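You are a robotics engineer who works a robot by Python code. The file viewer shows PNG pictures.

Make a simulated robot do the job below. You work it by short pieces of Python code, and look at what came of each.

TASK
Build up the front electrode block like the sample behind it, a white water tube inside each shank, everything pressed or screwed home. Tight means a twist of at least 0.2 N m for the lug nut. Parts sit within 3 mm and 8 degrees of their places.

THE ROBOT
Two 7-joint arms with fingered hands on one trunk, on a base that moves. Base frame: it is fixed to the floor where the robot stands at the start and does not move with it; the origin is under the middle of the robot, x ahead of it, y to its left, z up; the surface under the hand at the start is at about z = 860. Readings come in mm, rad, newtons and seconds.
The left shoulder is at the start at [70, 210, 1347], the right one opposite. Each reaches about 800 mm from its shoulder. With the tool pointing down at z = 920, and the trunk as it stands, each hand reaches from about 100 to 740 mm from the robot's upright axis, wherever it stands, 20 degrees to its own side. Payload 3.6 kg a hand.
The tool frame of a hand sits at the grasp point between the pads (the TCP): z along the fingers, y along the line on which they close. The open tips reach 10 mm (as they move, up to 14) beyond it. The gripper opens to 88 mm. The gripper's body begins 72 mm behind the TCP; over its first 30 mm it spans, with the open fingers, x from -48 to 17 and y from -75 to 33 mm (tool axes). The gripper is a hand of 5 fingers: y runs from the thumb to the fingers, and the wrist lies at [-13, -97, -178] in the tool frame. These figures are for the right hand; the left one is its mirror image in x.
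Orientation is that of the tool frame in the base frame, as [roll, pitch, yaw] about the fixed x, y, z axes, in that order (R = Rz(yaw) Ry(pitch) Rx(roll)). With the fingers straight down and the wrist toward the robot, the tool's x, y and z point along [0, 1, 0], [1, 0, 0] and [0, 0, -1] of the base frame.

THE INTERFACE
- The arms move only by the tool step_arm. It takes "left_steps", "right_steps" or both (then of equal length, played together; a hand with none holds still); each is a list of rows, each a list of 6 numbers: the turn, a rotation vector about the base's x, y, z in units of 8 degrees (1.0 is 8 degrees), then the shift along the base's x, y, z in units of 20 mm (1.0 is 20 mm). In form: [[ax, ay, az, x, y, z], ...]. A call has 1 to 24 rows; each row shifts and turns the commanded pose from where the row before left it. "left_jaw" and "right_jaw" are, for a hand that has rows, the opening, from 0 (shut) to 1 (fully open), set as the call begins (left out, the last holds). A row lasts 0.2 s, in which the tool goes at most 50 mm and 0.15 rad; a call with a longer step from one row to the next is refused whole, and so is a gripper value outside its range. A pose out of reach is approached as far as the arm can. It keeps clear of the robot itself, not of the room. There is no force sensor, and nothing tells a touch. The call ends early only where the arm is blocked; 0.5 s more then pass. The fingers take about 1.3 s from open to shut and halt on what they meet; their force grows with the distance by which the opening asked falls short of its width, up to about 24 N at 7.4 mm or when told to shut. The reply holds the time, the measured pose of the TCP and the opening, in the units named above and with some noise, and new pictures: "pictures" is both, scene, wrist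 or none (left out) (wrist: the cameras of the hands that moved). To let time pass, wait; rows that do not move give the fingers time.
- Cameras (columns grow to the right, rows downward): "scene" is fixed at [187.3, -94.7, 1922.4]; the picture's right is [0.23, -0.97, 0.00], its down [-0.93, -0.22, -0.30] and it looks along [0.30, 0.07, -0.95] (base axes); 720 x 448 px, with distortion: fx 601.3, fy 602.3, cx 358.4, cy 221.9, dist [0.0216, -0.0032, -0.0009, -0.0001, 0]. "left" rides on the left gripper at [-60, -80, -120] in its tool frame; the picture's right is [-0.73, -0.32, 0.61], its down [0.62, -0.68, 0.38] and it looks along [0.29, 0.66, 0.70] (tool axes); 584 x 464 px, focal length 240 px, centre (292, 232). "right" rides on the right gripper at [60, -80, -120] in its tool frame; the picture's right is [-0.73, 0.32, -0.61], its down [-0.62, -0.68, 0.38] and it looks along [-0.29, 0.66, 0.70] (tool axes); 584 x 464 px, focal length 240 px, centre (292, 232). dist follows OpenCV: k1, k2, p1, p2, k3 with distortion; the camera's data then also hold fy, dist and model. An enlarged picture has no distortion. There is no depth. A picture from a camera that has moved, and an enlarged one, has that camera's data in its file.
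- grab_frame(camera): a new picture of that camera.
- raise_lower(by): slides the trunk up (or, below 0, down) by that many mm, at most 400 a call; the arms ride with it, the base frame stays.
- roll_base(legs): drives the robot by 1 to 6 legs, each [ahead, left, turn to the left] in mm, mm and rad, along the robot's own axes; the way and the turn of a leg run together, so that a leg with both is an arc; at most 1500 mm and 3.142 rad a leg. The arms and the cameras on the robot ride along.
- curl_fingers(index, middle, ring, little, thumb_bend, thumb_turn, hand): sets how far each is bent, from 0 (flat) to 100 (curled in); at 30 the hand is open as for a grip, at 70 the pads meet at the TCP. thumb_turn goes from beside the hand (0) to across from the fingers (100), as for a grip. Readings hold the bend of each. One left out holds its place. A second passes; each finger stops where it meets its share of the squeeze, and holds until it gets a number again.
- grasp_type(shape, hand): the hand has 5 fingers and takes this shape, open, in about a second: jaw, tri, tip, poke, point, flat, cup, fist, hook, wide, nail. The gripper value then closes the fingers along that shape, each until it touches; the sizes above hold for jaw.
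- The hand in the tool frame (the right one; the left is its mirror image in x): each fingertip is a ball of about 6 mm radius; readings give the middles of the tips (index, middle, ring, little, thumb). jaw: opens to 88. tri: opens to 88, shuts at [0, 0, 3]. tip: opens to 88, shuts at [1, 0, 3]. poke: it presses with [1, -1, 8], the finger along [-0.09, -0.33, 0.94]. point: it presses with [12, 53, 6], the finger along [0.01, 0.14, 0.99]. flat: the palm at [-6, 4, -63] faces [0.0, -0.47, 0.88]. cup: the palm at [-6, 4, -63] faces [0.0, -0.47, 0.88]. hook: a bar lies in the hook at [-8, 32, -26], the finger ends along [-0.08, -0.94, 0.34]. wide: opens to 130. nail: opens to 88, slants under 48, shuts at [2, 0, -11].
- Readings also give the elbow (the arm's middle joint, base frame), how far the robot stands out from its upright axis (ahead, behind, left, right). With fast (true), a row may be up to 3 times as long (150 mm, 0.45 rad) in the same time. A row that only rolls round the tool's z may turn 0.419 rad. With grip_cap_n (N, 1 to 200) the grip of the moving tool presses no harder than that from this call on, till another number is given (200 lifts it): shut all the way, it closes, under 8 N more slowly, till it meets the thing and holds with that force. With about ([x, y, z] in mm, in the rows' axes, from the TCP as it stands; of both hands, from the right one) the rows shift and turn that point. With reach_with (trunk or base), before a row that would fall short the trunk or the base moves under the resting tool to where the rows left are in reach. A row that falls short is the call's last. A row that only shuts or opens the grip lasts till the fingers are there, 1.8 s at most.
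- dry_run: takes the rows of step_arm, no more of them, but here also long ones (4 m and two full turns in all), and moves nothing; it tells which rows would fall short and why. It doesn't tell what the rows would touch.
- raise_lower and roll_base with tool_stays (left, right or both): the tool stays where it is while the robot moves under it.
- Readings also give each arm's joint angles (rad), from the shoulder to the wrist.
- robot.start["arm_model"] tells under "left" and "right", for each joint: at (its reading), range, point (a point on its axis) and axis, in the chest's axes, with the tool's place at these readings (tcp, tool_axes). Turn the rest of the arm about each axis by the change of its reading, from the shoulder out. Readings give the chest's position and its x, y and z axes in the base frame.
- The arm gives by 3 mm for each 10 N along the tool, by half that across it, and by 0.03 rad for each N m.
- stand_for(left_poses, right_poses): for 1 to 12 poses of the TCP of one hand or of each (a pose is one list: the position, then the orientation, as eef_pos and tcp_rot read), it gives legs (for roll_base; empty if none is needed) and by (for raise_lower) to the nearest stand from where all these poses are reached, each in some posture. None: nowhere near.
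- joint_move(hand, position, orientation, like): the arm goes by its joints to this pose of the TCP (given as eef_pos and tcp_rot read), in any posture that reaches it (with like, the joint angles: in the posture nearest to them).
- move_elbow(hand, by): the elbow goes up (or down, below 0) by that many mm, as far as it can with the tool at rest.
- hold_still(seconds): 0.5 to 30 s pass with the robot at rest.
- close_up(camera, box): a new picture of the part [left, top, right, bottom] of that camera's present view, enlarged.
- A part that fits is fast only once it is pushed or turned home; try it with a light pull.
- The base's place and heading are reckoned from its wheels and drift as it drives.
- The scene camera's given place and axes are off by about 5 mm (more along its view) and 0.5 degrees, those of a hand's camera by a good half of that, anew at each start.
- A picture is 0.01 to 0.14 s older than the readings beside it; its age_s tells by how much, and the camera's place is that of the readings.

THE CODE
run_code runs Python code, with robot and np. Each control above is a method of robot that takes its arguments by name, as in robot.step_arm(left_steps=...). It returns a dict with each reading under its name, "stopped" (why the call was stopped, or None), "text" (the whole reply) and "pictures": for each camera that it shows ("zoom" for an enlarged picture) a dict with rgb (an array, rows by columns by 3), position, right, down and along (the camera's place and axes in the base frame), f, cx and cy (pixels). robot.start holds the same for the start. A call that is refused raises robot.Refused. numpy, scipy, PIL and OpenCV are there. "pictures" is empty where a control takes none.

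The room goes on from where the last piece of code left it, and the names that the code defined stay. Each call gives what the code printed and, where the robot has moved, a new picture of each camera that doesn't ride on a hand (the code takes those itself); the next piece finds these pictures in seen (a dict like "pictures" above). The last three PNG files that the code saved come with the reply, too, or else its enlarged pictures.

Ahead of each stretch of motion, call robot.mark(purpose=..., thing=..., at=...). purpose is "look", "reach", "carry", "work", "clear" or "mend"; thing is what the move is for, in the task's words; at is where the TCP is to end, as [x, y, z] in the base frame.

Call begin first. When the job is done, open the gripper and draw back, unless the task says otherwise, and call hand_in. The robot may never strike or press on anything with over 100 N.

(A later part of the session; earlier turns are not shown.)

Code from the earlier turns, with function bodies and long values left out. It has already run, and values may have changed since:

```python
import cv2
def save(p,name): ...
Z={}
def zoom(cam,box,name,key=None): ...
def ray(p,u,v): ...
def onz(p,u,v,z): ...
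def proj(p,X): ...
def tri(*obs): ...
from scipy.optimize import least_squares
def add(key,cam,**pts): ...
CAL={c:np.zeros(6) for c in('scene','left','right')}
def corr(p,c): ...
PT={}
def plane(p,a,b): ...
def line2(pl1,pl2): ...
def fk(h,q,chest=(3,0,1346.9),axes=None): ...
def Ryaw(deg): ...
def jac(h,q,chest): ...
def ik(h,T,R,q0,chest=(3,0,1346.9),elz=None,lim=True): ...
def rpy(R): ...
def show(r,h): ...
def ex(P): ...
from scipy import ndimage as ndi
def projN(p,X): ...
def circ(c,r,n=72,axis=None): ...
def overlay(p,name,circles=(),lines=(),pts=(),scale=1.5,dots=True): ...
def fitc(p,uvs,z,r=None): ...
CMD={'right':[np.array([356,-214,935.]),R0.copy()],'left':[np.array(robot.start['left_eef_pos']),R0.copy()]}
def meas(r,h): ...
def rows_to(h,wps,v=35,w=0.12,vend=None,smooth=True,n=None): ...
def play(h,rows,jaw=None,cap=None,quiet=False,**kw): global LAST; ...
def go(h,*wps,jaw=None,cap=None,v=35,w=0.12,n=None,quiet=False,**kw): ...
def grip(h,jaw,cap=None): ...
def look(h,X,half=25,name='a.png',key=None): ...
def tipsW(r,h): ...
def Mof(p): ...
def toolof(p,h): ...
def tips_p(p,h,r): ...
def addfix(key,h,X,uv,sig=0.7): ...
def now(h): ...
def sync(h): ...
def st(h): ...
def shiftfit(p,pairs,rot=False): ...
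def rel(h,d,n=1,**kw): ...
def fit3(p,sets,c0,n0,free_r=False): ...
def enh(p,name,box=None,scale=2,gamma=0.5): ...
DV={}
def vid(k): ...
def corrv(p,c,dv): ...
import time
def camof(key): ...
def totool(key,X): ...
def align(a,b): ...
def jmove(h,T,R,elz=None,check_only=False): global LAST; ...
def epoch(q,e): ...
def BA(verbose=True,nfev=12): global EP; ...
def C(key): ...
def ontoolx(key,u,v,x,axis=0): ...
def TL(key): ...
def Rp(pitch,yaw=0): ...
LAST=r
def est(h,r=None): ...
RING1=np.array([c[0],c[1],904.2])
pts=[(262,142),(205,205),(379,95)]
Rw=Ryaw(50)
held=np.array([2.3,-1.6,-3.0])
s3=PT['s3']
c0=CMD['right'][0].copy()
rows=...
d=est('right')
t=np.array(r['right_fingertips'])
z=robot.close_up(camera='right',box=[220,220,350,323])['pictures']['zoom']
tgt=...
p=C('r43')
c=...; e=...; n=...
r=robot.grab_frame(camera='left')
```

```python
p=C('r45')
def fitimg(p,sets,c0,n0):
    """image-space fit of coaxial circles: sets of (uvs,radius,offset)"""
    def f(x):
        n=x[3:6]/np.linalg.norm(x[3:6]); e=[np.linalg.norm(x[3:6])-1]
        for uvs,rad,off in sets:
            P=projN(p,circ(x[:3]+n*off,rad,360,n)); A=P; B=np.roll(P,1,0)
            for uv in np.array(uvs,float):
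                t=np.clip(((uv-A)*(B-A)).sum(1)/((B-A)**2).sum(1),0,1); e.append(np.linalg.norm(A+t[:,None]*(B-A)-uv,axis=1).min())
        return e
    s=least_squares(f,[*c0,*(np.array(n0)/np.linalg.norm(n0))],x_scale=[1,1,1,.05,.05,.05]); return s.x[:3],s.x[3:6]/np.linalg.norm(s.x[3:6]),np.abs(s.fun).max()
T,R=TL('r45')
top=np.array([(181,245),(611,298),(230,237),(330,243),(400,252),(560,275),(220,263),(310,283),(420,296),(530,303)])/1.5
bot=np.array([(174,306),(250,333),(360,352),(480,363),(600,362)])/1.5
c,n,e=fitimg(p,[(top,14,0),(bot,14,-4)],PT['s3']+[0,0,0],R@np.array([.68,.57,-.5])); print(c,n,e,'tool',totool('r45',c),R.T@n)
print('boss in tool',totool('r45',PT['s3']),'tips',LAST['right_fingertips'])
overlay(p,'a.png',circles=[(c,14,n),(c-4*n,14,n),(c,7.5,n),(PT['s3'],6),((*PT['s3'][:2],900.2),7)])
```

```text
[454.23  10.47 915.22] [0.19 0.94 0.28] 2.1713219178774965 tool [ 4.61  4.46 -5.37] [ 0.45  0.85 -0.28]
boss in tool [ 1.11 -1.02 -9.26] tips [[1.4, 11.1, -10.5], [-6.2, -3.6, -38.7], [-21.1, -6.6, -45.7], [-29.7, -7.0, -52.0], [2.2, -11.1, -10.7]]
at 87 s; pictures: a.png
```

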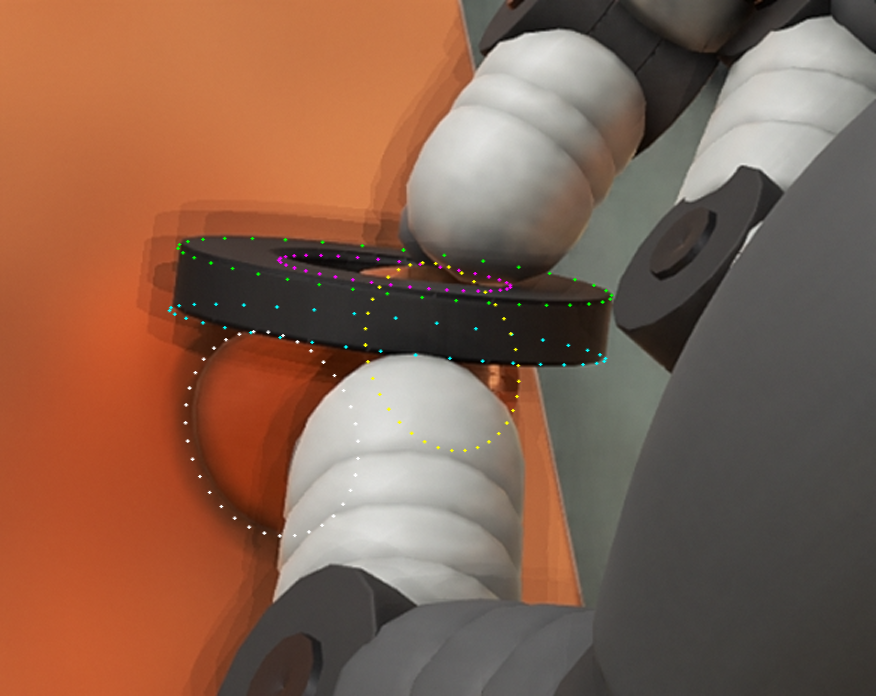

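```python
robot.mark(purpose='mend',thing='black seal ring 1',at=[454,5,910])
r=grip('right',0.43)
p=look('right',PT['s3']+[0,10,-8],36,key='r46',name='a.png')
```

```text
right cmd [454.46   4.94 908.84] meas [454.8   3.7 910.9] err [ 0.34 -1.24  2.06] rot err [-0.15  0.05  0.15] w 37.7 elb [149.5, -227.2, 1088.6] t 89.2
  tips [[0.3, 25.0, -10.1], [-7.1, -3.5, -39.9], [-21.4, -6.4, -46.8], [-30.2, -6.8, -51.6], [0.2, -24.9, -10.9]]
at 89 s; pictures: scene, a.png
```

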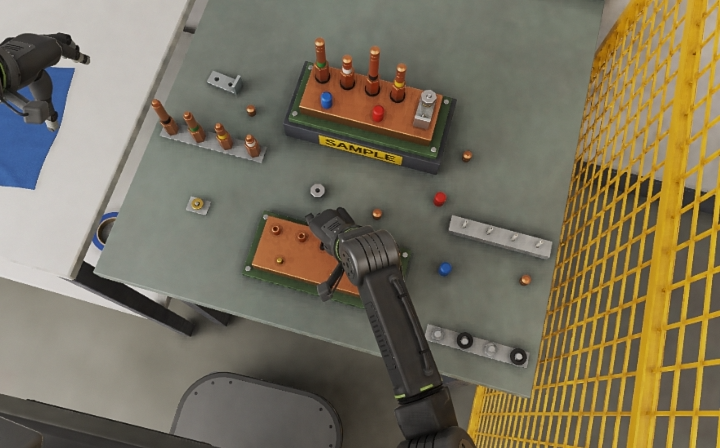

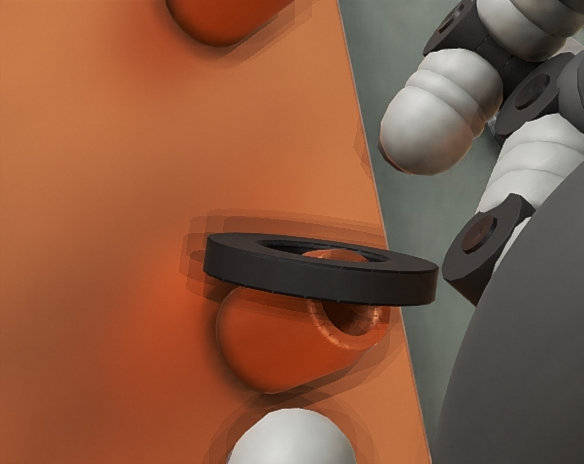

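```python
c0=CMD['right'][0].copy()
r=go('right',c0+[0,0,16],((454,8,938),Ryaw(30)),((453.5,9,944),Ryaw(-4)),v=20,w=0.135)
r=robot.grasp_type(shape='tip',hand='right'); LAST=r; print(r['right_fingertips']); st('right')
p=look('right',PT['s3']+[0,6,-4],26,key='r47',name='a.png')
zoom('right',[60,130,290,400],'b.png','r47_b')
zoom('scene',[260,200,380,290],'c.png','s47')
```

```text
right cmd [453.5   9.  944. ] meas [454.5   8.9 944.8] err [ 1.  -0.1  0.8] rot err [-0.23 -0.08  0.  ] w 37.7 elb [102.6, -125.4, 1044.4] t 91.4
[[1.5, 49.2, 2.4], [-7.1, -3.5, -39.9], [-21.4, -6.4, -46.8], [-30.2, -6.8, -51.6], [0.9, -47.8, 2.8]]
  actual [454.42   7.9  944.76] off [ 0.92 -1.1   0.76] rot [-0.24  0.02  0.03]
at 96 s; pictures: scene, a.png, b.png, c.png
```

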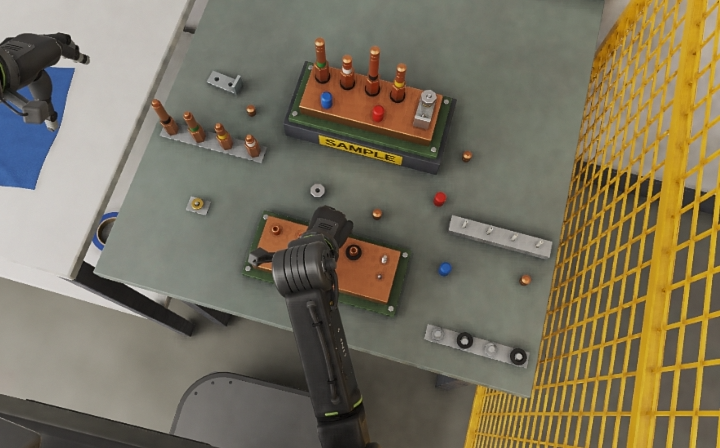

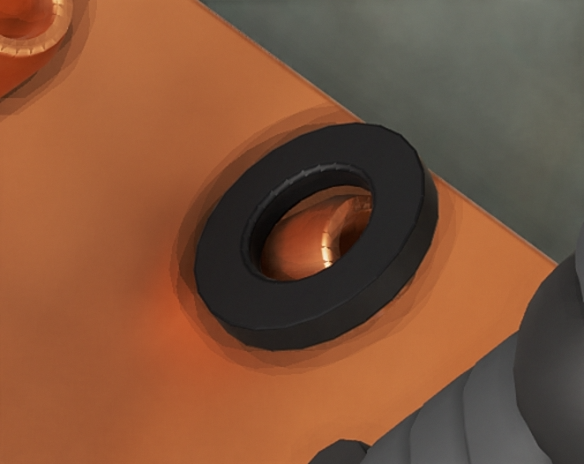

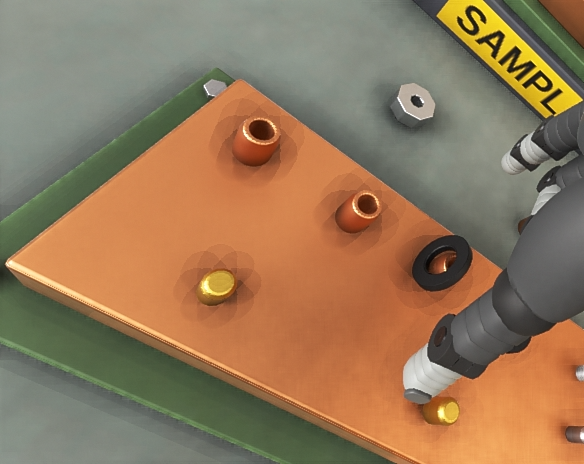

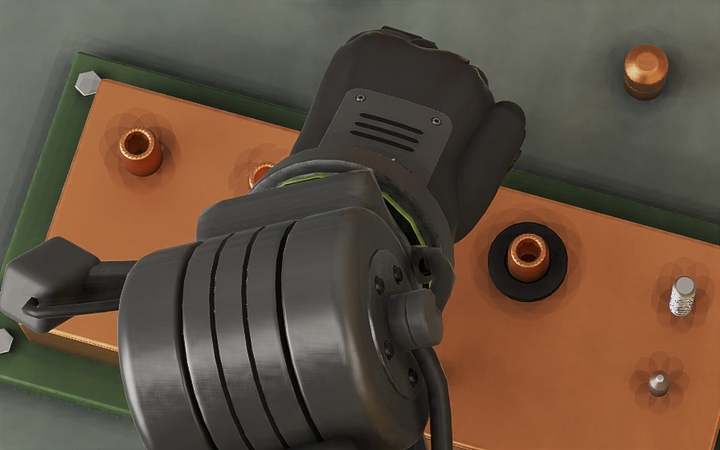

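```python
def locate(*items,quiet=False):
    """items: (key,{name or point: uv}); all from one stand of the camera. Solves the view's small pose error."""
    k0=items[0][0]; h=camof(k0)
    def f(x):
        e=[]
        for k,pairs in items:
            q=corrv({a:b for a,b in Z[k].items() if a!='rgb'},CAL[h],x)
            for n,uv in pairs.items(): e+=list((proj(q,PT[n] if isinstance(n,str) else np.array(n))-np.array(uv))/np.hypot(1.2,q['f']*0.0006))
        return np.concatenate([e,x/np.array([.0005]*3+[1,1,1])])
    s=least_squares(f,np.zeros(6),x_scale=[.001]*3+[1]*3)
    for k,_ in items: DV[vid(k)]=s.x
    if not quiet: print('view shift',s.x[3:],'max res',np.abs(s.fun[:-6]).max().round(1),'TCP',TL(k0)[0])
locate(('r47_b',dict(s1=(259,130),s2=(366,204),pB=(220,282),pR=(448,411),bBL=(214,87),nut=(416,101))))
print(vid('r47'),vid('r47_b'))
DV[vid('r47')]=DV[vid('r47_b')]
locate(('r46',dict(s3=(347,299))))
def fitmulti(views,c0,n0):
    def f(x):
        n=x[3:6]/np.linalg.norm(x[3:6]); e=[10*(np.linalg.norm(x[3:6])-1)]
        for p,sets in views:
          for uvs,rad,off in sets:
            P=projN(p,circ(x[:3]+n*off,rad,180,n)); A=P; B=np.roll(P,1,0)
            for uv in np.array(uvs,float):
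                t=np.clip(((uv-A)*(B-A)).sum(1)/((B-A)**2).sum(1),0,1); e.append(np.linalg.norm(A+t[:,None]*(B-A)-uv,axis=1).min())
        return e
    s=least_squares(f,[*c0,*(np.array(n0)/np.linalg.norm(n0))],x_scale=[1,1,1,.05,.05,.05]); return s.x[:3],s.x[3:6]/np.linalg.norm(s.x[3:6]),np.abs(s.fun).max()
v1=(C('r47'),[([(355,122),(400,135),(423,175),(410,230),(350,298),(285,327),(235,325),(198,293),(200,238),(240,175),(300,135)],13.9,0),([(439,205),(420,262),(350,328),(280,350),(245,342)],13.9,-4)])
v2=(C('r46'),[([(207,240),(438,268),(260,233),(330,240),(400,254),(260,262),(330,272),(400,276)],13.9,0),([(204,272),(280,295),(360,304),(435,302)],13.9,-4)])
c,n,e=fitmulti([v1,v2],(453,11,915),(0.07,.9,.4)); print(c,n,e,'mid',c-2*n,PT['s3'])
HC,HN=c-2*n,n
overlay(C('r47'),'a.png',circles=[(c,14,n),(c-4*n,14,n),(PT['s3'],6)]); overlay(C('r46'),'b.png',circles=[(c,14,n),(c-4*n,14,n),(PT['s3'],6)])
```

```text
view shift [-0.62  0.29 -0.67] max res 2.4 TCP [453.8    8.19 944.08]
(np.float64(378.8), np.float64(73.8), np.float64(1064.5)) (np.float64(378.8), np.float64(73.8), np.float64(1064.5))
view shift [0.47 0.33 0.47] max res 0.1 TCP [455.06   4.38 910.5 ]
[454.38  10.45 915.87] [0.07 0.89 0.45] 4.7252163207834705 mid [454.24   8.67 914.97] [453.4    4.02 919.11]
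at 96 s; pictures: a.png, b.png
```

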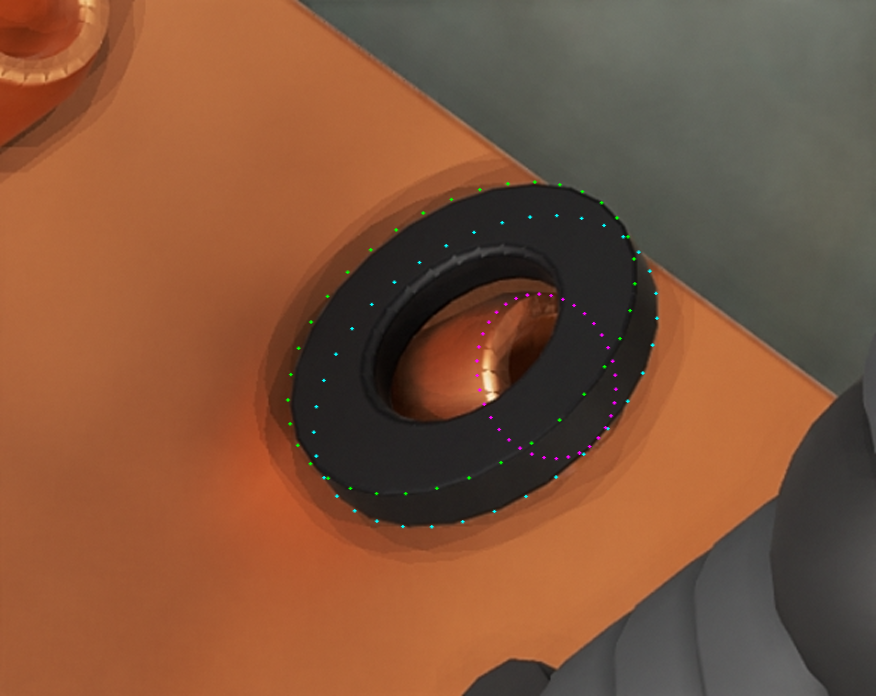

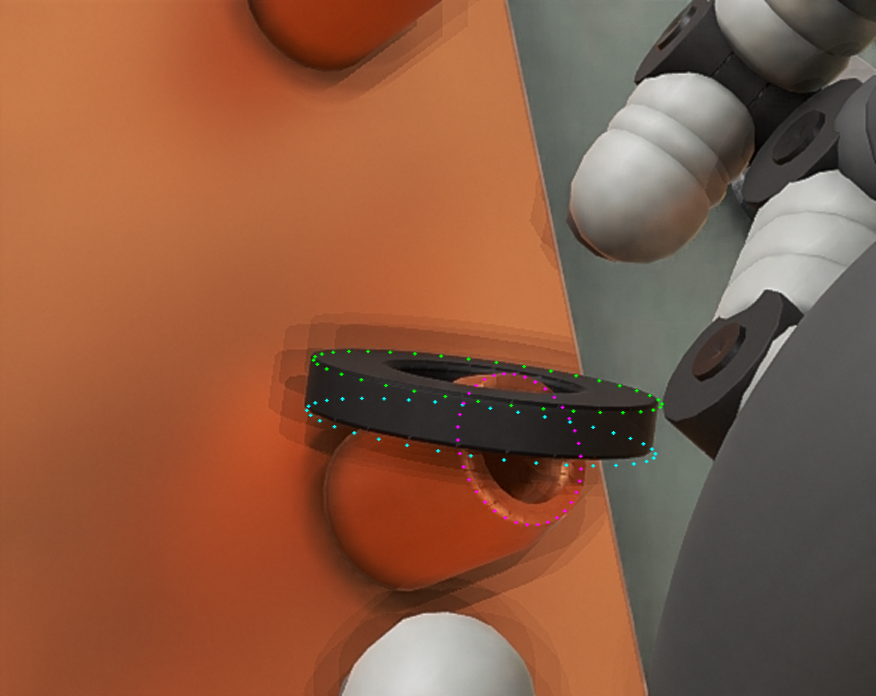

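```python
Rw=Ryaw(-4.5); tgt=HC-Rw@np.array([0.8,0,2.8])-np.array([0.3,-0.8,0.1])
r=go('right',(tgt,Rw),jaw=0.41,v=9); st('right'); print(r['right_fingertips'])
p=look('right',HC,32,key='r48',name='a.png')
zoom('right',[30,90,290,400],'b.png','r48_b')
```

```text
right cmd [453.88   8.67 917.67] meas [456.1   9.5 918.1] err [2.22 0.83 0.43] rot err [-0.29 -0.01 -0.07] w 35.3 elb [104.0, -139.5, 1046.0] t 99.3
  actual [453.66   8.45 917.25] off [-0.22 -0.21 -0.42] rot [-0.3   0.08 -0.02]
[[-0.6, 21.0, 2.7], [-7.1, -3.5, -39.9], [-21.4, -6.4, -46.8], [-29.8, -7.3, -52.9], [-0.3, -22.9, 1.9]]
at 99 s; pictures: scene, a.png, b.png
```

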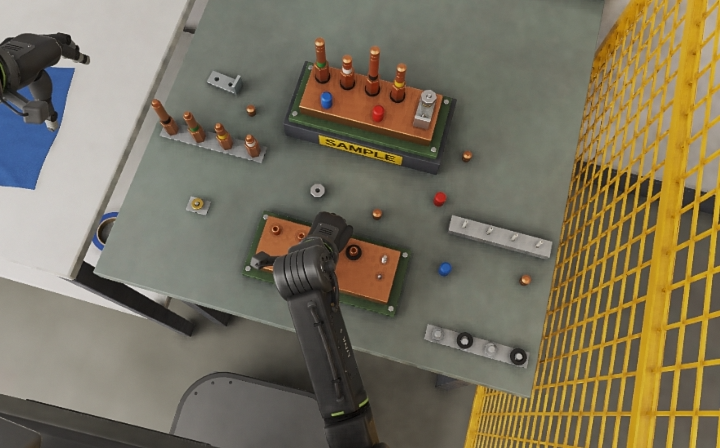

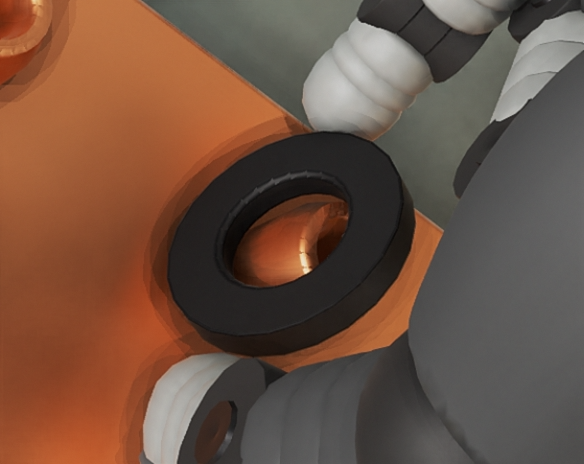

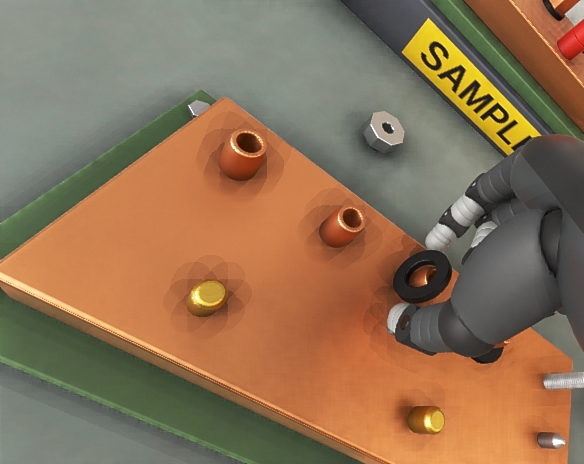

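```python
locate(('r48_b',dict(s1=(248,142),s2=(351,218),pB=(210,293),pR=(434,419),nut=(387,127),pin=(564,443))))
DV[vid('r48')]=DV[vid('r48_b')]
print(totool('r48',HC), TL('r48')[1].T@HN)
p=C('r48'); T,R=TL('r48'); tp=[T+R@np.array(t) for t in LAST['right_fingertips']]
overlay(p,'a.png',circles=[(HC+2*HN,14,HN),(HC-2*HN,14,HN),(tp[0],5.5,tp[0]-p['position']),(tp[4],6.5,tp[4]-p['position'])])
```

```text
view shift [0.64 0.03 0.34] max res 1.5 TCP [454.3    8.48 917.58]
[ 0.19 -0.07  2.62] [ 0.89 -0.   -0.46]
at 99 s; pictures: a.png
```

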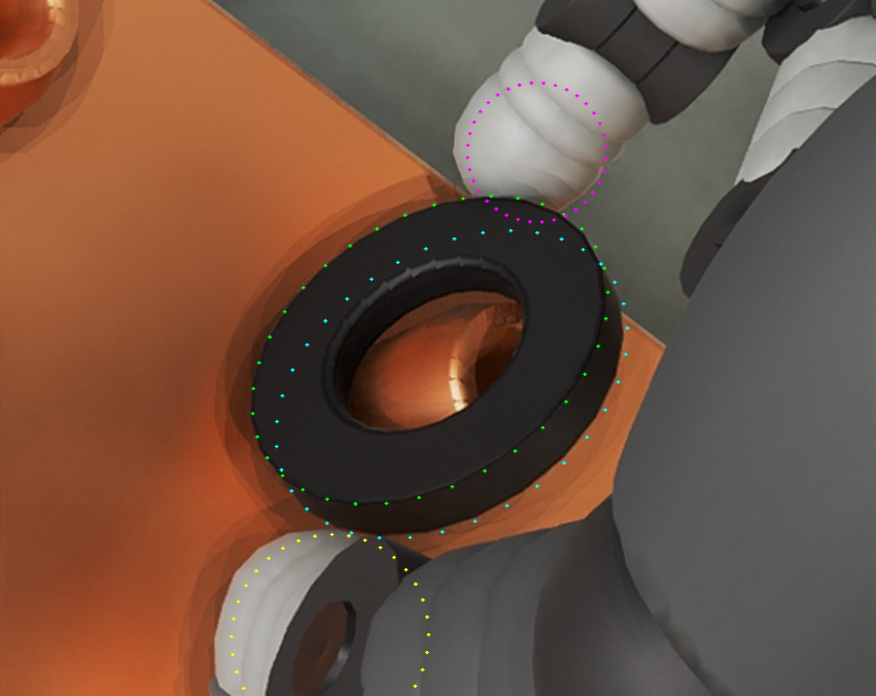

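```python
r=grip('right',0,cap=2)
p=look('right',HC,32,key='r49',name='a.png')
```

```text
right cmd [453.88   8.67 917.67] meas [454.    8.2 918.5] err [ 0.12 -0.47  0.83] rot err [-0.29 -0.01 -0.07] w 25.9 elb [105.6, -140.2, 1050.4] t 100.5
  tips [[0.1, 19.3, 2.7], [-7.9, -3.4, -42.3], [-21.3, -6.4, -48.2], [-31.5, -7.5, -54.3], [0.8, -18.0, 2.5]]
at 100 s; pictures: scene, a.png
```

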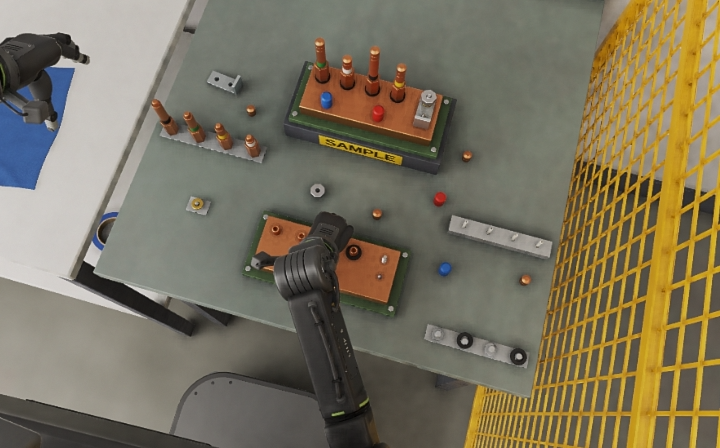

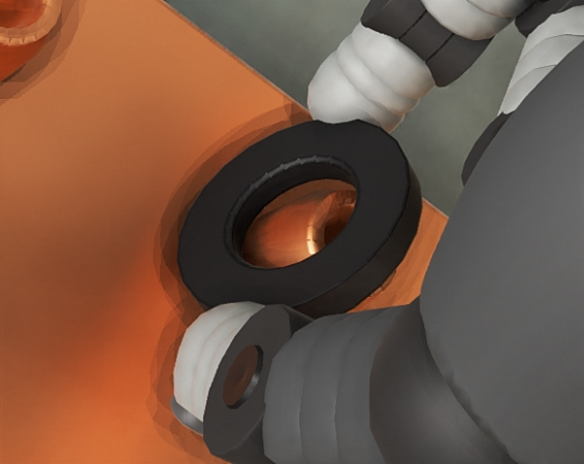

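```python
robot.mark(purpose='carry',thing='black seal ring 1',at=[452.6,3.3,914])
c0=CMD['right'][0].copy()
r=go('right',c0+[-0.8,0,4.2],c0+[-1.4,-2,5.4],c0+[-1.6,-5.2,5.4],v=3,n=4); st('right'); print(r['right_fingertips'])
p=look('right',PT['s3'],32,key='r50',name='a.png')
```

```text
right cmd [452.28   3.47 923.07] meas [451.9   4.3 922.6] err [-0.38  0.83 -0.47] rot err [-0.28  0.11 -0.07] w 18.3 elb [101.3, -142.9, 1047.6] t 101.9
  actual [454.1    2.79 921.41] off [ 1.82 -0.68 -1.65] rot [-0.29  0.01 -0.02]
[[0.2, 15.1, 3.4], [-8.2, -2.9, -41.1], [-21.3, -6.4, -48.2], [-31.4, -5.9, -52.4], [1.5, -15.1, 2.2]]
at 103 s; pictures: scene, a.png
```

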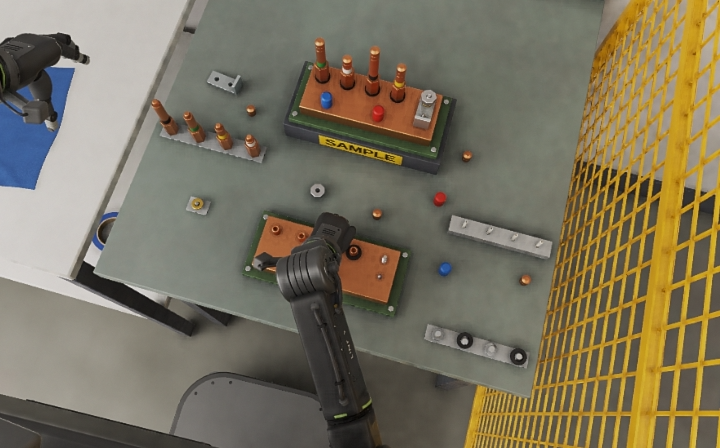

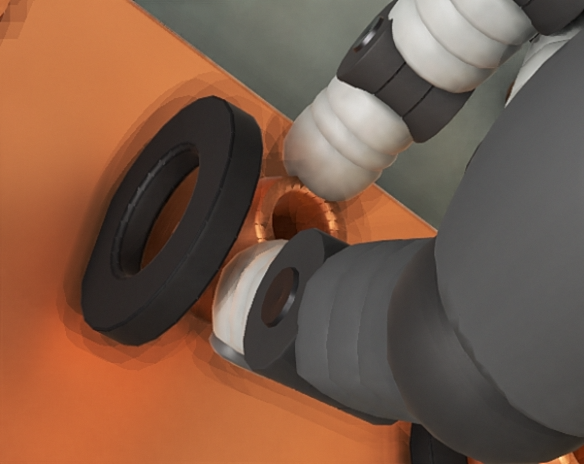

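```python
p=look('right',PT['s3']+[0,14,-8],36,key='r51',name='a.png')
zoom('right',[30,90,290,400],'b.png','r51_b')
```

```text
at 103 s; pictures: a.png, b.png
```

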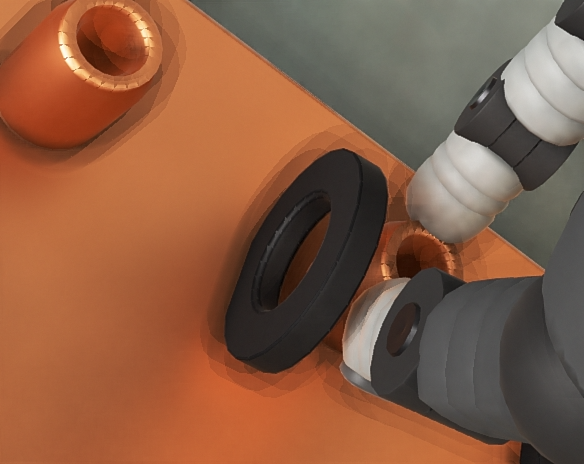

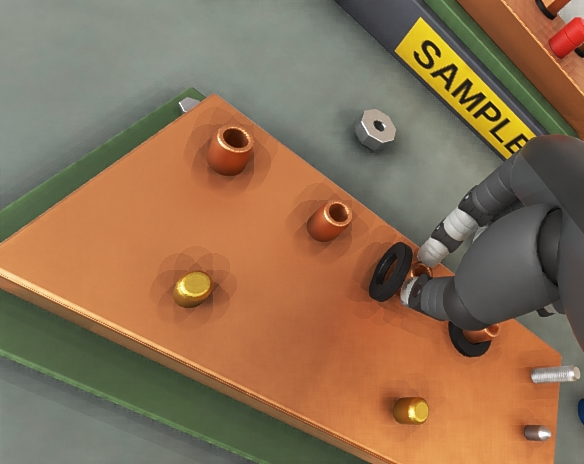

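```python
locate(('r51_b',dict(s1=(235,138),s2=(339,213),pB=(196,283),pR=(419,410),nut=(379,124),pin=(549,435),stud=(574,374))),('r51',dict(s2=(111,38))))
v=(C('r51'),[([(343,149),(362,165),(358,230),(320,310),(270,352),(243,362),(226,338),(240,275),(285,195),(320,158)],13.9,0),([(387,185),(375,255),(335,330),(275,374)],13.9,-4)])
c,n,e=fitmulti([v],(455,19,914),(0,1,0.02)); print(c,n,e,PT['s2'],PT['s3'])
overlay(C('r51'),'a.png',circles=[(c,14,n),(c-4*n,14,n),(PT['s3'],6),(PT['s2'],6)])
```

```text
view shift [-1.54  0.71  0.7 ] max res 1.7 TCP [452.57   3.39 922.21]
[448.9   18.21 912.99] [-0.1   1.    0.02] 5.191272165681802 [455.71  51.06 919.07] [453.4    4.02 919.11]
at 103 s; pictures: a.png
```

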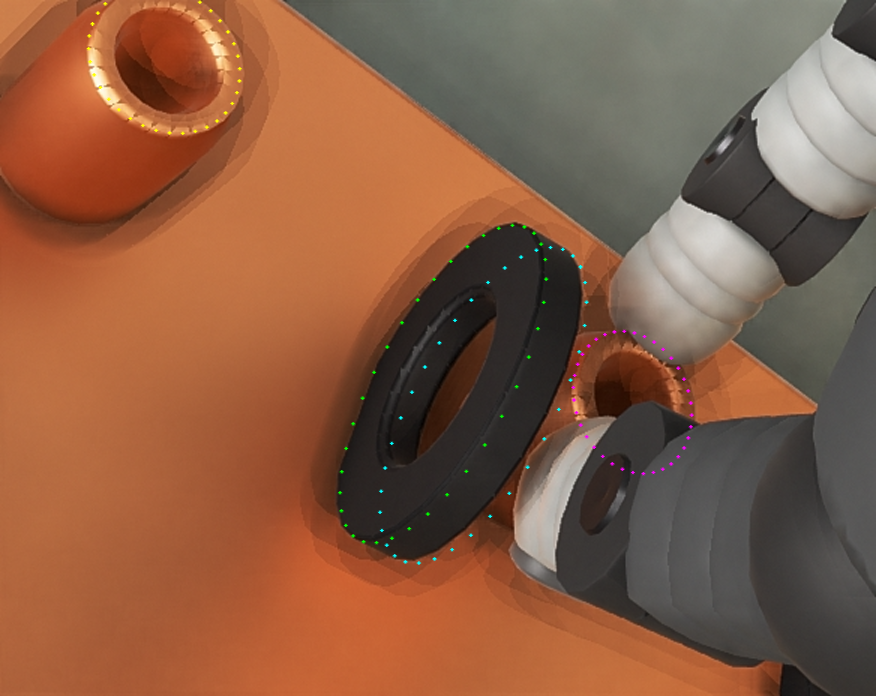

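```python
robot.mark(purpose='mend',thing='black seal ring 1',at=[449,17,929])
c0=CMD['right'][0].copy()
r=go('right',c0+[0,0,7],c0+[-3,4,6.8],c0+[-4,13.5,6.3],v=4.5); st('right'); print(r['right_fingertips'])
r=go('right',(447.5,31,936),v=20)
p=look('right',(448,30,905),36,key='r52',name='a.png')
```

```text
right cmd [448.28  16.97 929.37] meas [448.3  16.3 929.6] err [ 0.02 -0.67  0.23] rot err [-0.28  0.11 -0.07] w 0.1 elb [101.3, -133.3, 1043.1] t 104.5
  actual [448.26  15.95 928.91] off [-0.02 -1.01 -0.45] rot [-0.31  0.19 -0.07]
[[1.7, 4.1, 4.6], [-6.5, -3.3, -42.8], [-21.2, -5.5, -49.4], [-29.8, -7.1, -53.3], [-0.3, -4.1, 1.5]]
right cmd [447.5  31.  936. ] meas [447.5  32.4 937.4] err [0.  1.4 1.4] rot err [-0.4   0.07 -0.13] w 0.1 elb [106.2, -124.6, 1043.5] t 105.3
at 105 s; pictures: scene, a.png
```

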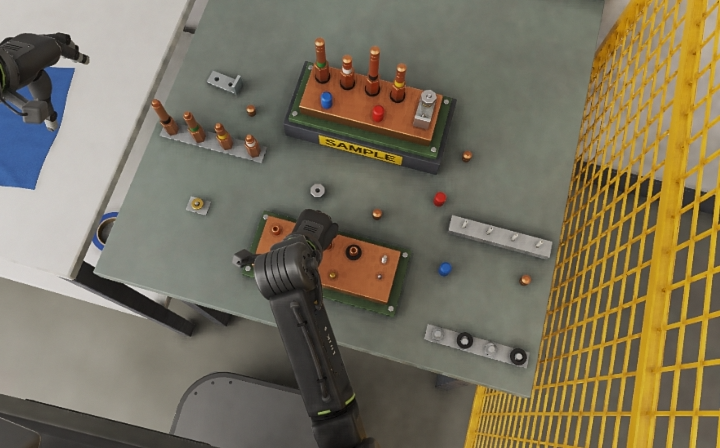

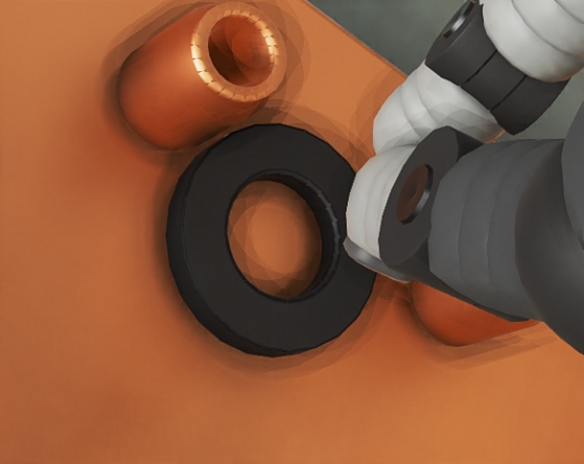

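```python
def polyd(P,uv):
    A=P;B=np.roll(P,1,0);D=B-A
    t=np.clip(((uv[:,None]-A)*D).sum(2)/(D**2).sum(1),0,1)
    d=np.linalg.norm(A+t[...,None]*D-uv[:,None],axis=2).min(1)
    cr=D[:,0]*(uv[:,None,1]-A[:,1])-D[:,1]*(uv[:,None,0]-A[:,0])
    ins=(cr>=0).all(1)|(cr<=0).all(1)
    return np.where(ins,-d,d)
def ringfit(p,c0,name=None,zsig=1.5,tsig=0.25):
    a=np.asarray(p['rgb']).astype(float); g=ndi.gaussian_filter(a,(0.8,0.8,0))
    dark=g.max(2)<62; bg=(g[...,0]-g[...,2]>45)&(g[...,0]>85)
    dark=ndi.binary_opening(dark,iterations=2)
    edge=dark&~ndi.binary_erosion(dark)&ndi.binary_dilation(bg,iterations=4)&~ndi.binary_dilation(g.min(2)>120,iterations=6)
    vv,uu=np.nonzero(edge); uv=np.stack([uu,vv],1)+0.5
    sc=p['f']/((np.array(c0)-p['position'])@p['along'])
    uv=uv[np.linalg.norm(uv-proj(p,c0),axis=1)<20*sc]; uv=uv[::max(1,len(uv)//160)]
    def res(x):
        n=np.array([x[3],x[4],1.]); n/=np.linalg.norm(n)
        O=projN(p,np.vstack([circ(x[:3]+2*n,13.85,32,n),circ(x[:3]-2*n,13.85,32,n)])); O=cv2.convexHull(O.astype(np.float32),returnPoints=False)[:,0],O
        do=polyd(O[1][O[0]],uv)
        di=np.maximum(polyd(projN(p,circ(x[:3]+1.3*n,7.55,32,n)),uv),polyd(projN(p,circ(x[:3]-1.3*n,7.55,32,n)),uv))
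        return np.where(np.abs(do)<np.abs(di),do,di)/sc
    best=None
    x=np.array([*c0,0,0.])
    for fs in (2.0,0.3):
        s=least_squares(lambda x:np.concatenate([res(x),[(x[2]-c0[2])/zsig*0.5,x[3]/tsig*0.5,x[4]/tsig*0.5]]),x,loss='cauchy',f_scale=fs,x_scale=[1,1,1,.1,.1],max_nfev=15); x=s.x
    n=np.array([x[3],x[4],1.]); n/=np.linalg.norm(n); r=res(x)
    if name: overlay(p,name,circles=[(x[:3]+2*n,13.85,n),(x[:3]-2*n,13.85,n)])
    return x[:3],n,float((np.abs(r)<0.4).mean()),len(uv)
t0=time.time()
print(ringfit(C('r43'),(455,3,927),'b.png'),'manual',(452.3,5.6,926.1)); print(time.time()-t0)
print(ringfit(C('r22'),(452,-43,923),'c.png'),'manual',(450.4,-42.6,921.6))
locate(('r52',dict(s2=(240,50))))
print(ringfit(C('r52'),(448,31,902.2),'a.png',zsig=0.1))
```

```text
(array([451.43,   5.42, 927.39]), array([-0.01,  0.03,  1.  ]), 1.0, 199) manual (452.3, 5.6, 926.1)
0.5366737842559814
(array([449.2 , -41.22, 922.97]), array([-0.04,  0.41,  0.91]), 0.9216867469879518, 166) manual (450.4, -42.6, 921.6)
view shift [-0.96 -0.1  -0.56] max res 0.2 TCP [447.22  30.65 935.71]
(array([446.64,  30.96, 902.22]), array([-0.01,  0.02,  1.  ]), 0.9748743718592965, 199)
at 105 s; pictures: b.png, c.png, a.png
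```

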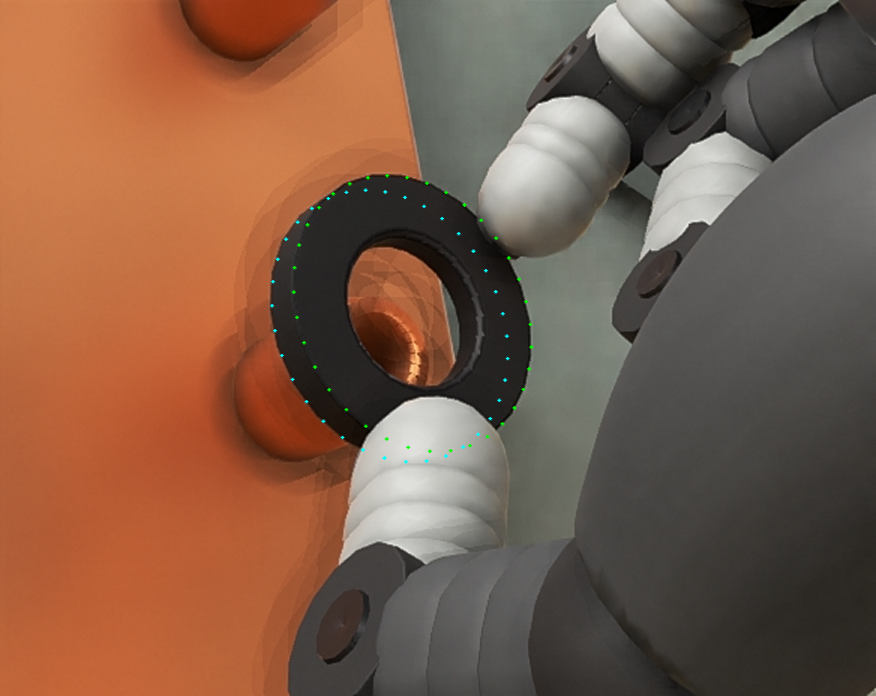

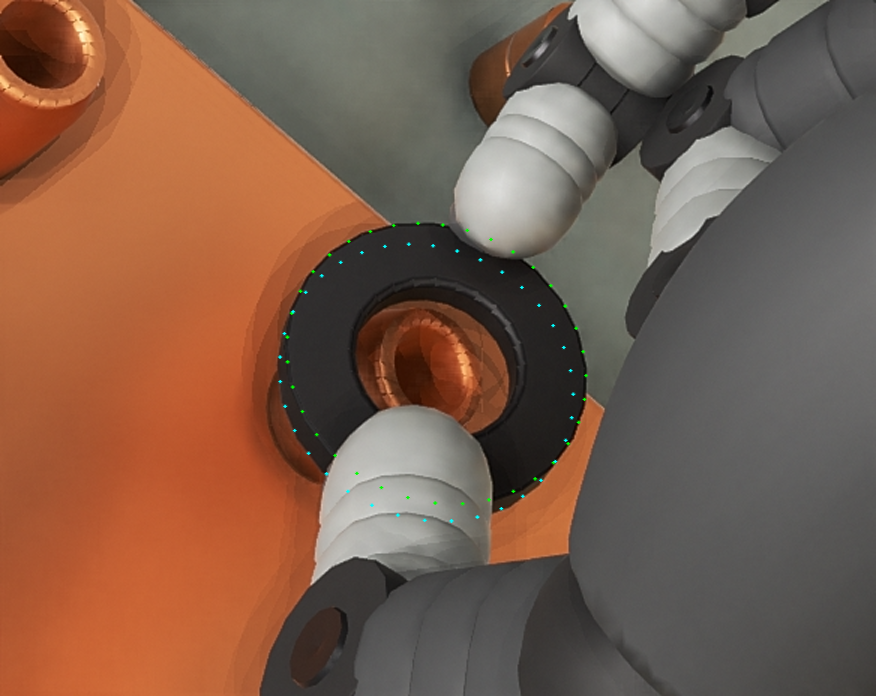

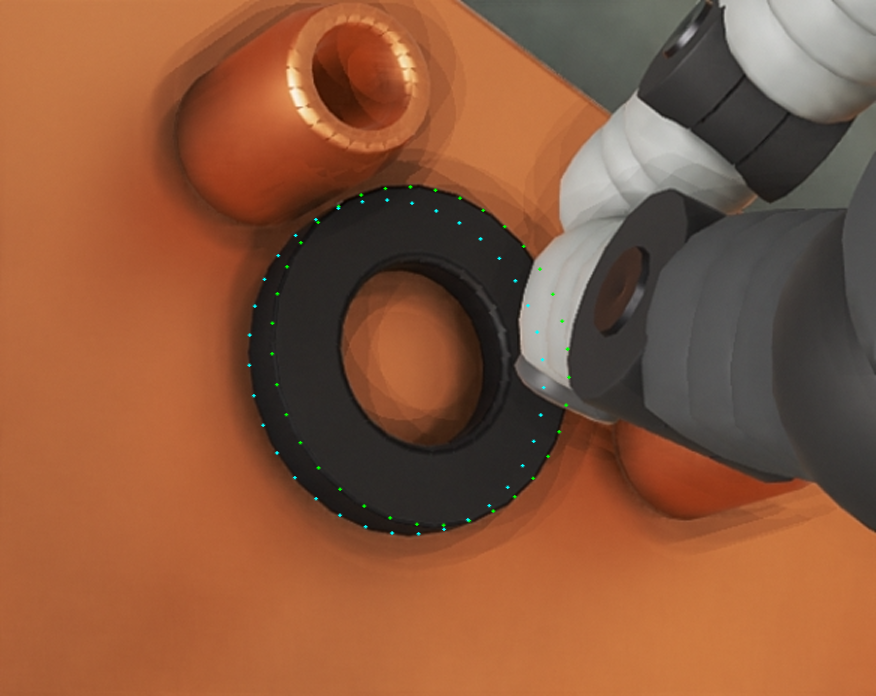

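```python
def ortho(p,c,half,res=0.1):
    g=np.arange(-half,half+1e-6,res); X,Y=np.meshgrid(g,g,indexing='ij')
    uv=projN(p,np.stack([c[0]+X.ravel(),c[1]+Y.ravel(),np.full(X.size,c[2])],1))-0.5
    return cv2.remap(np.ascontiguousarray(p['rgb']).astype(np.float32),uv[:,0].reshape(X.shape).astype(np.float32),uv[:,1].reshape(X.shape).astype(np.float32),cv2.INTER_LINEAR)
TPL={}
def mktpl(kind,p,c,rad): TPL[kind]=(ortho(p,c,rad).mean(2),rad)
def match(kind,p,c,search=5):
    t,rad=TPL[kind]; im=ortho(p,c,rad+search).mean(2)
    g=np.arange(t.shape[0])-(t.shape[0]-1)/2; m=(np.hypot(*np.meshgrid(g,g))<=g[-1]).astype(np.float32)
    hp=lambda a:(ndi.gaussian_filter(np.log(a+10),2)-ndi.gaussian_filter(np.log(a+10),14)).astype(np.float32)
    s=cv2.matchTemplate(hp(im),hp(t),cv2.TM_CCOEFF_NORMED,mask=m); i,j=np.unravel_index(np.nanargmax(s),s.shape)
    return np.array([c[0]+i*0.1-search,c[1]+j*0.1-search,c[2]]),float(s[i,j])
mktpl('boss',C('r52'),PT['s2'],6.6)
for k,n in (('r51','s2'),('r51_b','s1'),('r51_b','s2'),('r47_b','s1'),('r22_b','s3'),('r24','s4')):
    X,s=match('boss',C(k),PT[n]); print(k,n,X-PT[n],round(s,2))
RING1=np.array([446.6,31,902.2])
robot.mark(purpose='mend',thing='black seal ring 1',at=[446.6,30,894.6])
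r=robot.grasp_type(shape='nail',hand='right'); LAST=r
Rw=Ryaw(-2)
r=go('right',((447.6,30.6,930),Rw),((447.6,30.6,903),Rw),jaw=0.43,v=9); st('right'); print(r['right_fingertips'])
p=look('right',RING1+[0,8,6],42,key='r53',name='a.png')
zoom('right',[30,60,290,400],'b.png','r53_b')
```

```text
r51 s2 [-0.6 -1.   0. ] 0.72
r51_b s1 [-0.1 -0.6  0. ] 0.69
r51_b s2 [-0.2 -0.3  0. ] 0.73
r47_b s1 [ 0.2 -0.8  0. ] 0.7
r22_b s3 [ 0.  -0.2  0. ] 0.73
r24 s4 [ 0.1 -0.1  0. ] 0.75
right cmd [447.6  30.6 903. ] meas [446.9  30.8 902.4] err [-0.7  0.2 -0.6] rot err [0.12 0.26 0.06] w 41.4 elb [98.5, -131.6, 1045.3] t 108.2
  actual [447.61  30.   901.69] off [ 0.01 -0.6  -1.31] rot [0.11 0.21 0.09]
[[0.8, 26.9, -10.9], [-7.4, -3.2, -40.4], [-20.5, -6.2, -46.6], [-30.6, -6.8, -51.9], [0.9, -25.9, -12.1]]
at 108 s; pictures: scene, a.png, b.png
```

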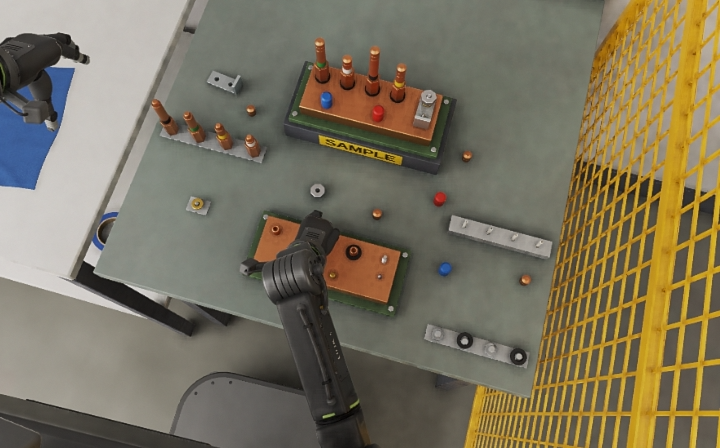

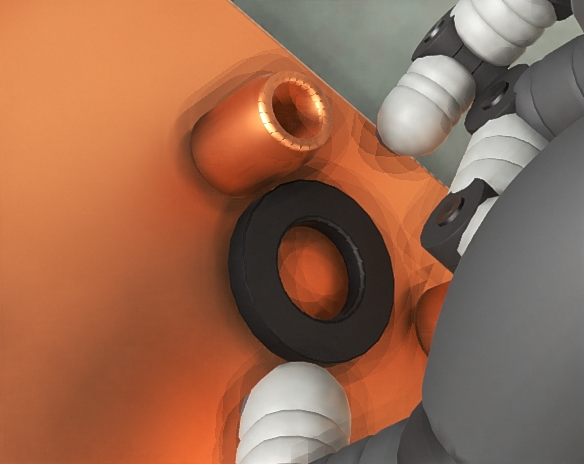

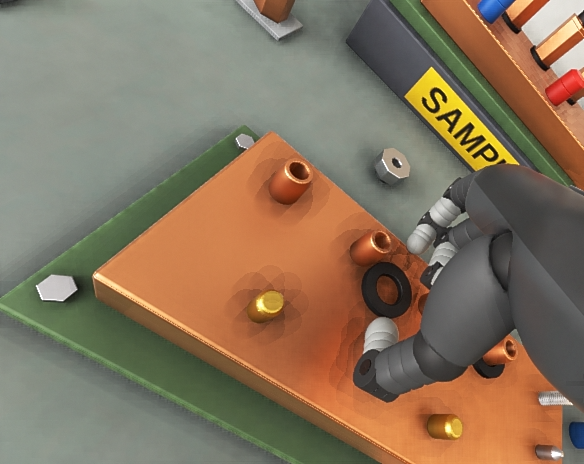

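```python
locate(('r53_b',dict(s1=(297,170),s2=(382,241),pB=(270,301),pR=(454,426),nut=(397,163),bFL=(56,288),s4=(511,349))),('r53',dict(s2=(296,108))))
c,n,q,_=ringfit(C('r53'),RING1,None,zsig=0.1); print(c,n,q,totool('r53',c))
print(match('boss',C('r53'),PT['s2']),PT['s2'])
```

```text
view shift [-0.78 -0.29  0.4 ] max res 1.6 TCP [446.84  29.71 902.09]
[446.77  30.76 902.21] [-0.  0.  1.] 0.9517543859649122 [ 1.04 -0.1  -0.11]
(array([455.51,  50.76, 919.07]), 0.7007114887237549) [455.71  51.06 919.07]
at 108 s; pictures: none, as the robot has not moved
```

```python
c0=CMD['right'][0].copy()
r=go('right',c0+[1.0,0,-3],c0+[1.0,0,-8.3],v=5,n=2); st('right')
r=grip('right',0,cap=5)
p=look('right',RING1+[0,8,6],42,key='r54',name='b.png')
X,s=match('boss',p,PT['s2']); print('boss',X-PT['s2'],s)
c,n,q,_=ringfit(p,RING1+(X-PT['s2']),'a.png',zsig=0.1); print(c,n,q,totool('r54',c))
```

```text
right cmd [448.6  30.6 894.7] meas [446.6  30.7 895.2] err [-2.   0.1  0.5] rot err [0.06 0.15 0.01] w 40.2 elb [100.9, -128.0, 1044.4] t 109.2
  actual [448.11  30.04 895.37] off [-0.49 -0.56  0.67] rot [0.16 0.19 0.05]
right cmd [448.6  30.6 894.7] meas [447.7  32.2 895.8] err [-0.9  1.6  1.1] rot err [0.12 0.2  0.12] w 21.1 elb [100.9, -128.0, 1044.4] t 110.4
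  tips [[1.2, 14.9, -9.9], [-7.4, -3.2, -40.4], [-21.2, -6.6, -47.0], [-29.4, -6.2, -52.0], [1.7, -19.3, -11.2]]
boss [ 0.  -0.8  0. ] 0.6836951971054077
[446.45  30.27 902.2 ] [-0.01 -0.01  1.  ] 0.8166666666666667 [ 1.18 -2.33 -7.26]
at 110 s; pictures: scene, b.png, a.png
```

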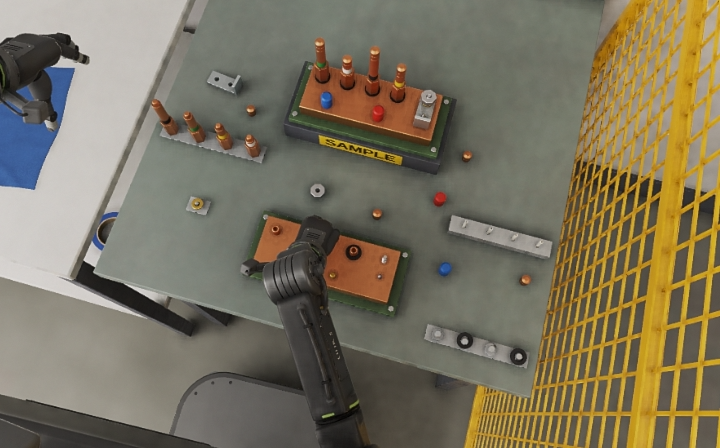

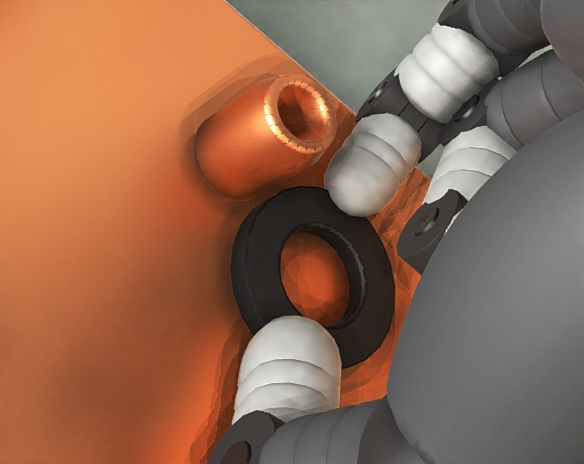

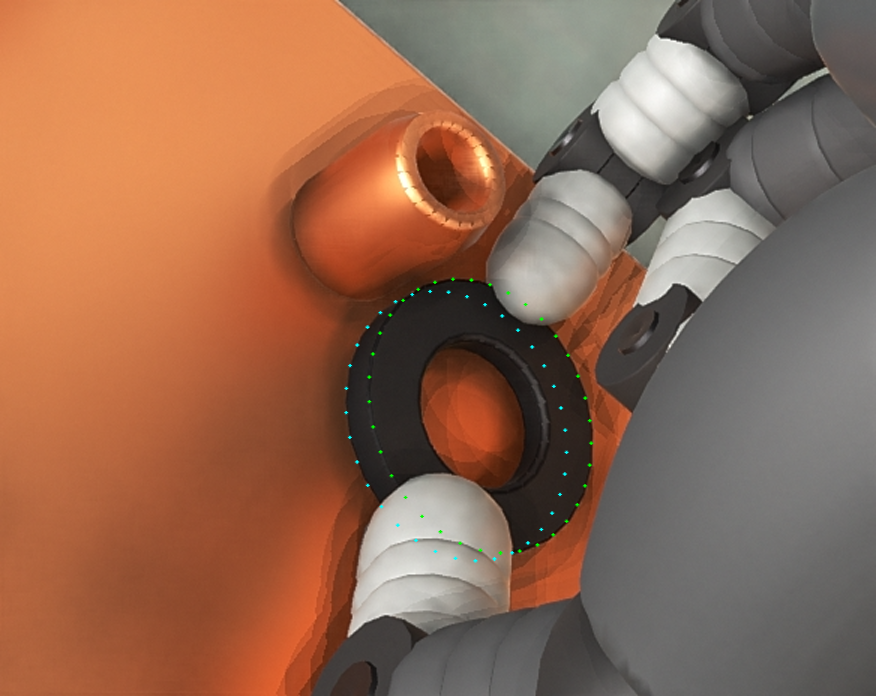

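```python
def held_ring(key,r,zt=-4.3):
    p=C(key); T,R=TL(key); t=np.array(r['right_fingertips']); my=(t[0,1]+t[4,1])/2
    c,n,q,N=ringfit(p,T+R@np.array([1.3,my,zt]),None,zsig=0.7)
    ct=R.T@(c-T); o=R.T@(p['position']-T); d=(ct-o)/np.linalg.norm(ct-o)
    s=(d[1]*(my+0.2-ct[1])/0.7**2+d[2]*(zt-ct[2])/1.2**2)/(d[1]**2/0.7**2+d[2]**2/1.2**2+1/1.5**2)
    ct=ct+s*d; return T+R@ct,n,q,ct
robot.mark(purpose='carry',thing='black seal ring 1',at=[455.5,3,908])
s3=PT['s3']; c0=CMD['right'][0].copy()
tgt=s3+[0,0,8]-Rw@np.array([1.2,-2.2,-4.5])+[0.8,-0.3,0]
rows=rows_to('right',[c0+[0,-1,8]],n=1)+rows_to('right',[c0+[1,-5,22],(c0+tgt)/2*[1,1,0]+[0,0,925],tgt],v=16)
r=play('right',rows,cap=2.5); t=np.array(r['right_fingertips']); print(t[[0,4]])
Z['r55']=robot.close_up(camera='right',box=[195,200,335,311])['pictures']['zoom']; save(Z['r55'],'a.png')
X,s=match('boss',C('r55'),PT['s2']); sh=X-PT['s2']; c,n,q,ct=held_ring('r55',r); print('boss',sh,s,'ring',c,n,q,ct)
d=s3+sh-c; print('d',d)
if s>0.5 and q>0.6 and t[0,1]-t[4,1]>28 and np.hypot(*d[:2])<6:
    c0=CMD['right'][0].copy()
    r=go('right',c0+[d[0],d[1],-1.5],c0+[d[0],d[1],d[2]-8],v=5,n=4); print(r['right_fingertips'])
    look('right',s3,36,key='r56',name='b.png')
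```

```text
right cmd [456.36   2.45 922.61] meas [455.7   3.4 922.8] err [-0.66  0.95  0.19] rot err [0.12 0.26 0.12] w 20.1 elb [107.4, -149.3, 1048.1] t 111.8
[[  1.2  14.9  -9.9]
 [  1.5 -18.7 -11.5]]
boss [-1.6 -0.9  0. ] 0.7370730638504028 ring [452.24   3.01 927.12] [-0.01  0.26  0.97] 0.9875 [ 0.85 -1.53 -4.88]
d [-0.45  0.11 -8.01]
right cmd [455.91   2.56 906.6 ] meas [456.3   2.6 907.5] err [0.39 0.04 0.9 ] rot err [0.12 0.2  0.12] w 20.2 elb [102.0, -146.0, 1050.4] t 113.0
[[1.2, 14.9, -9.9], [-6.8, -2.5, -44.6], [-21.4, -4.9, -51.1], [-30.1, -6.2, -56.1], [1.5, -18.7, -11.5]]
at 113 s; pictures: scene, a.png, b.png
```

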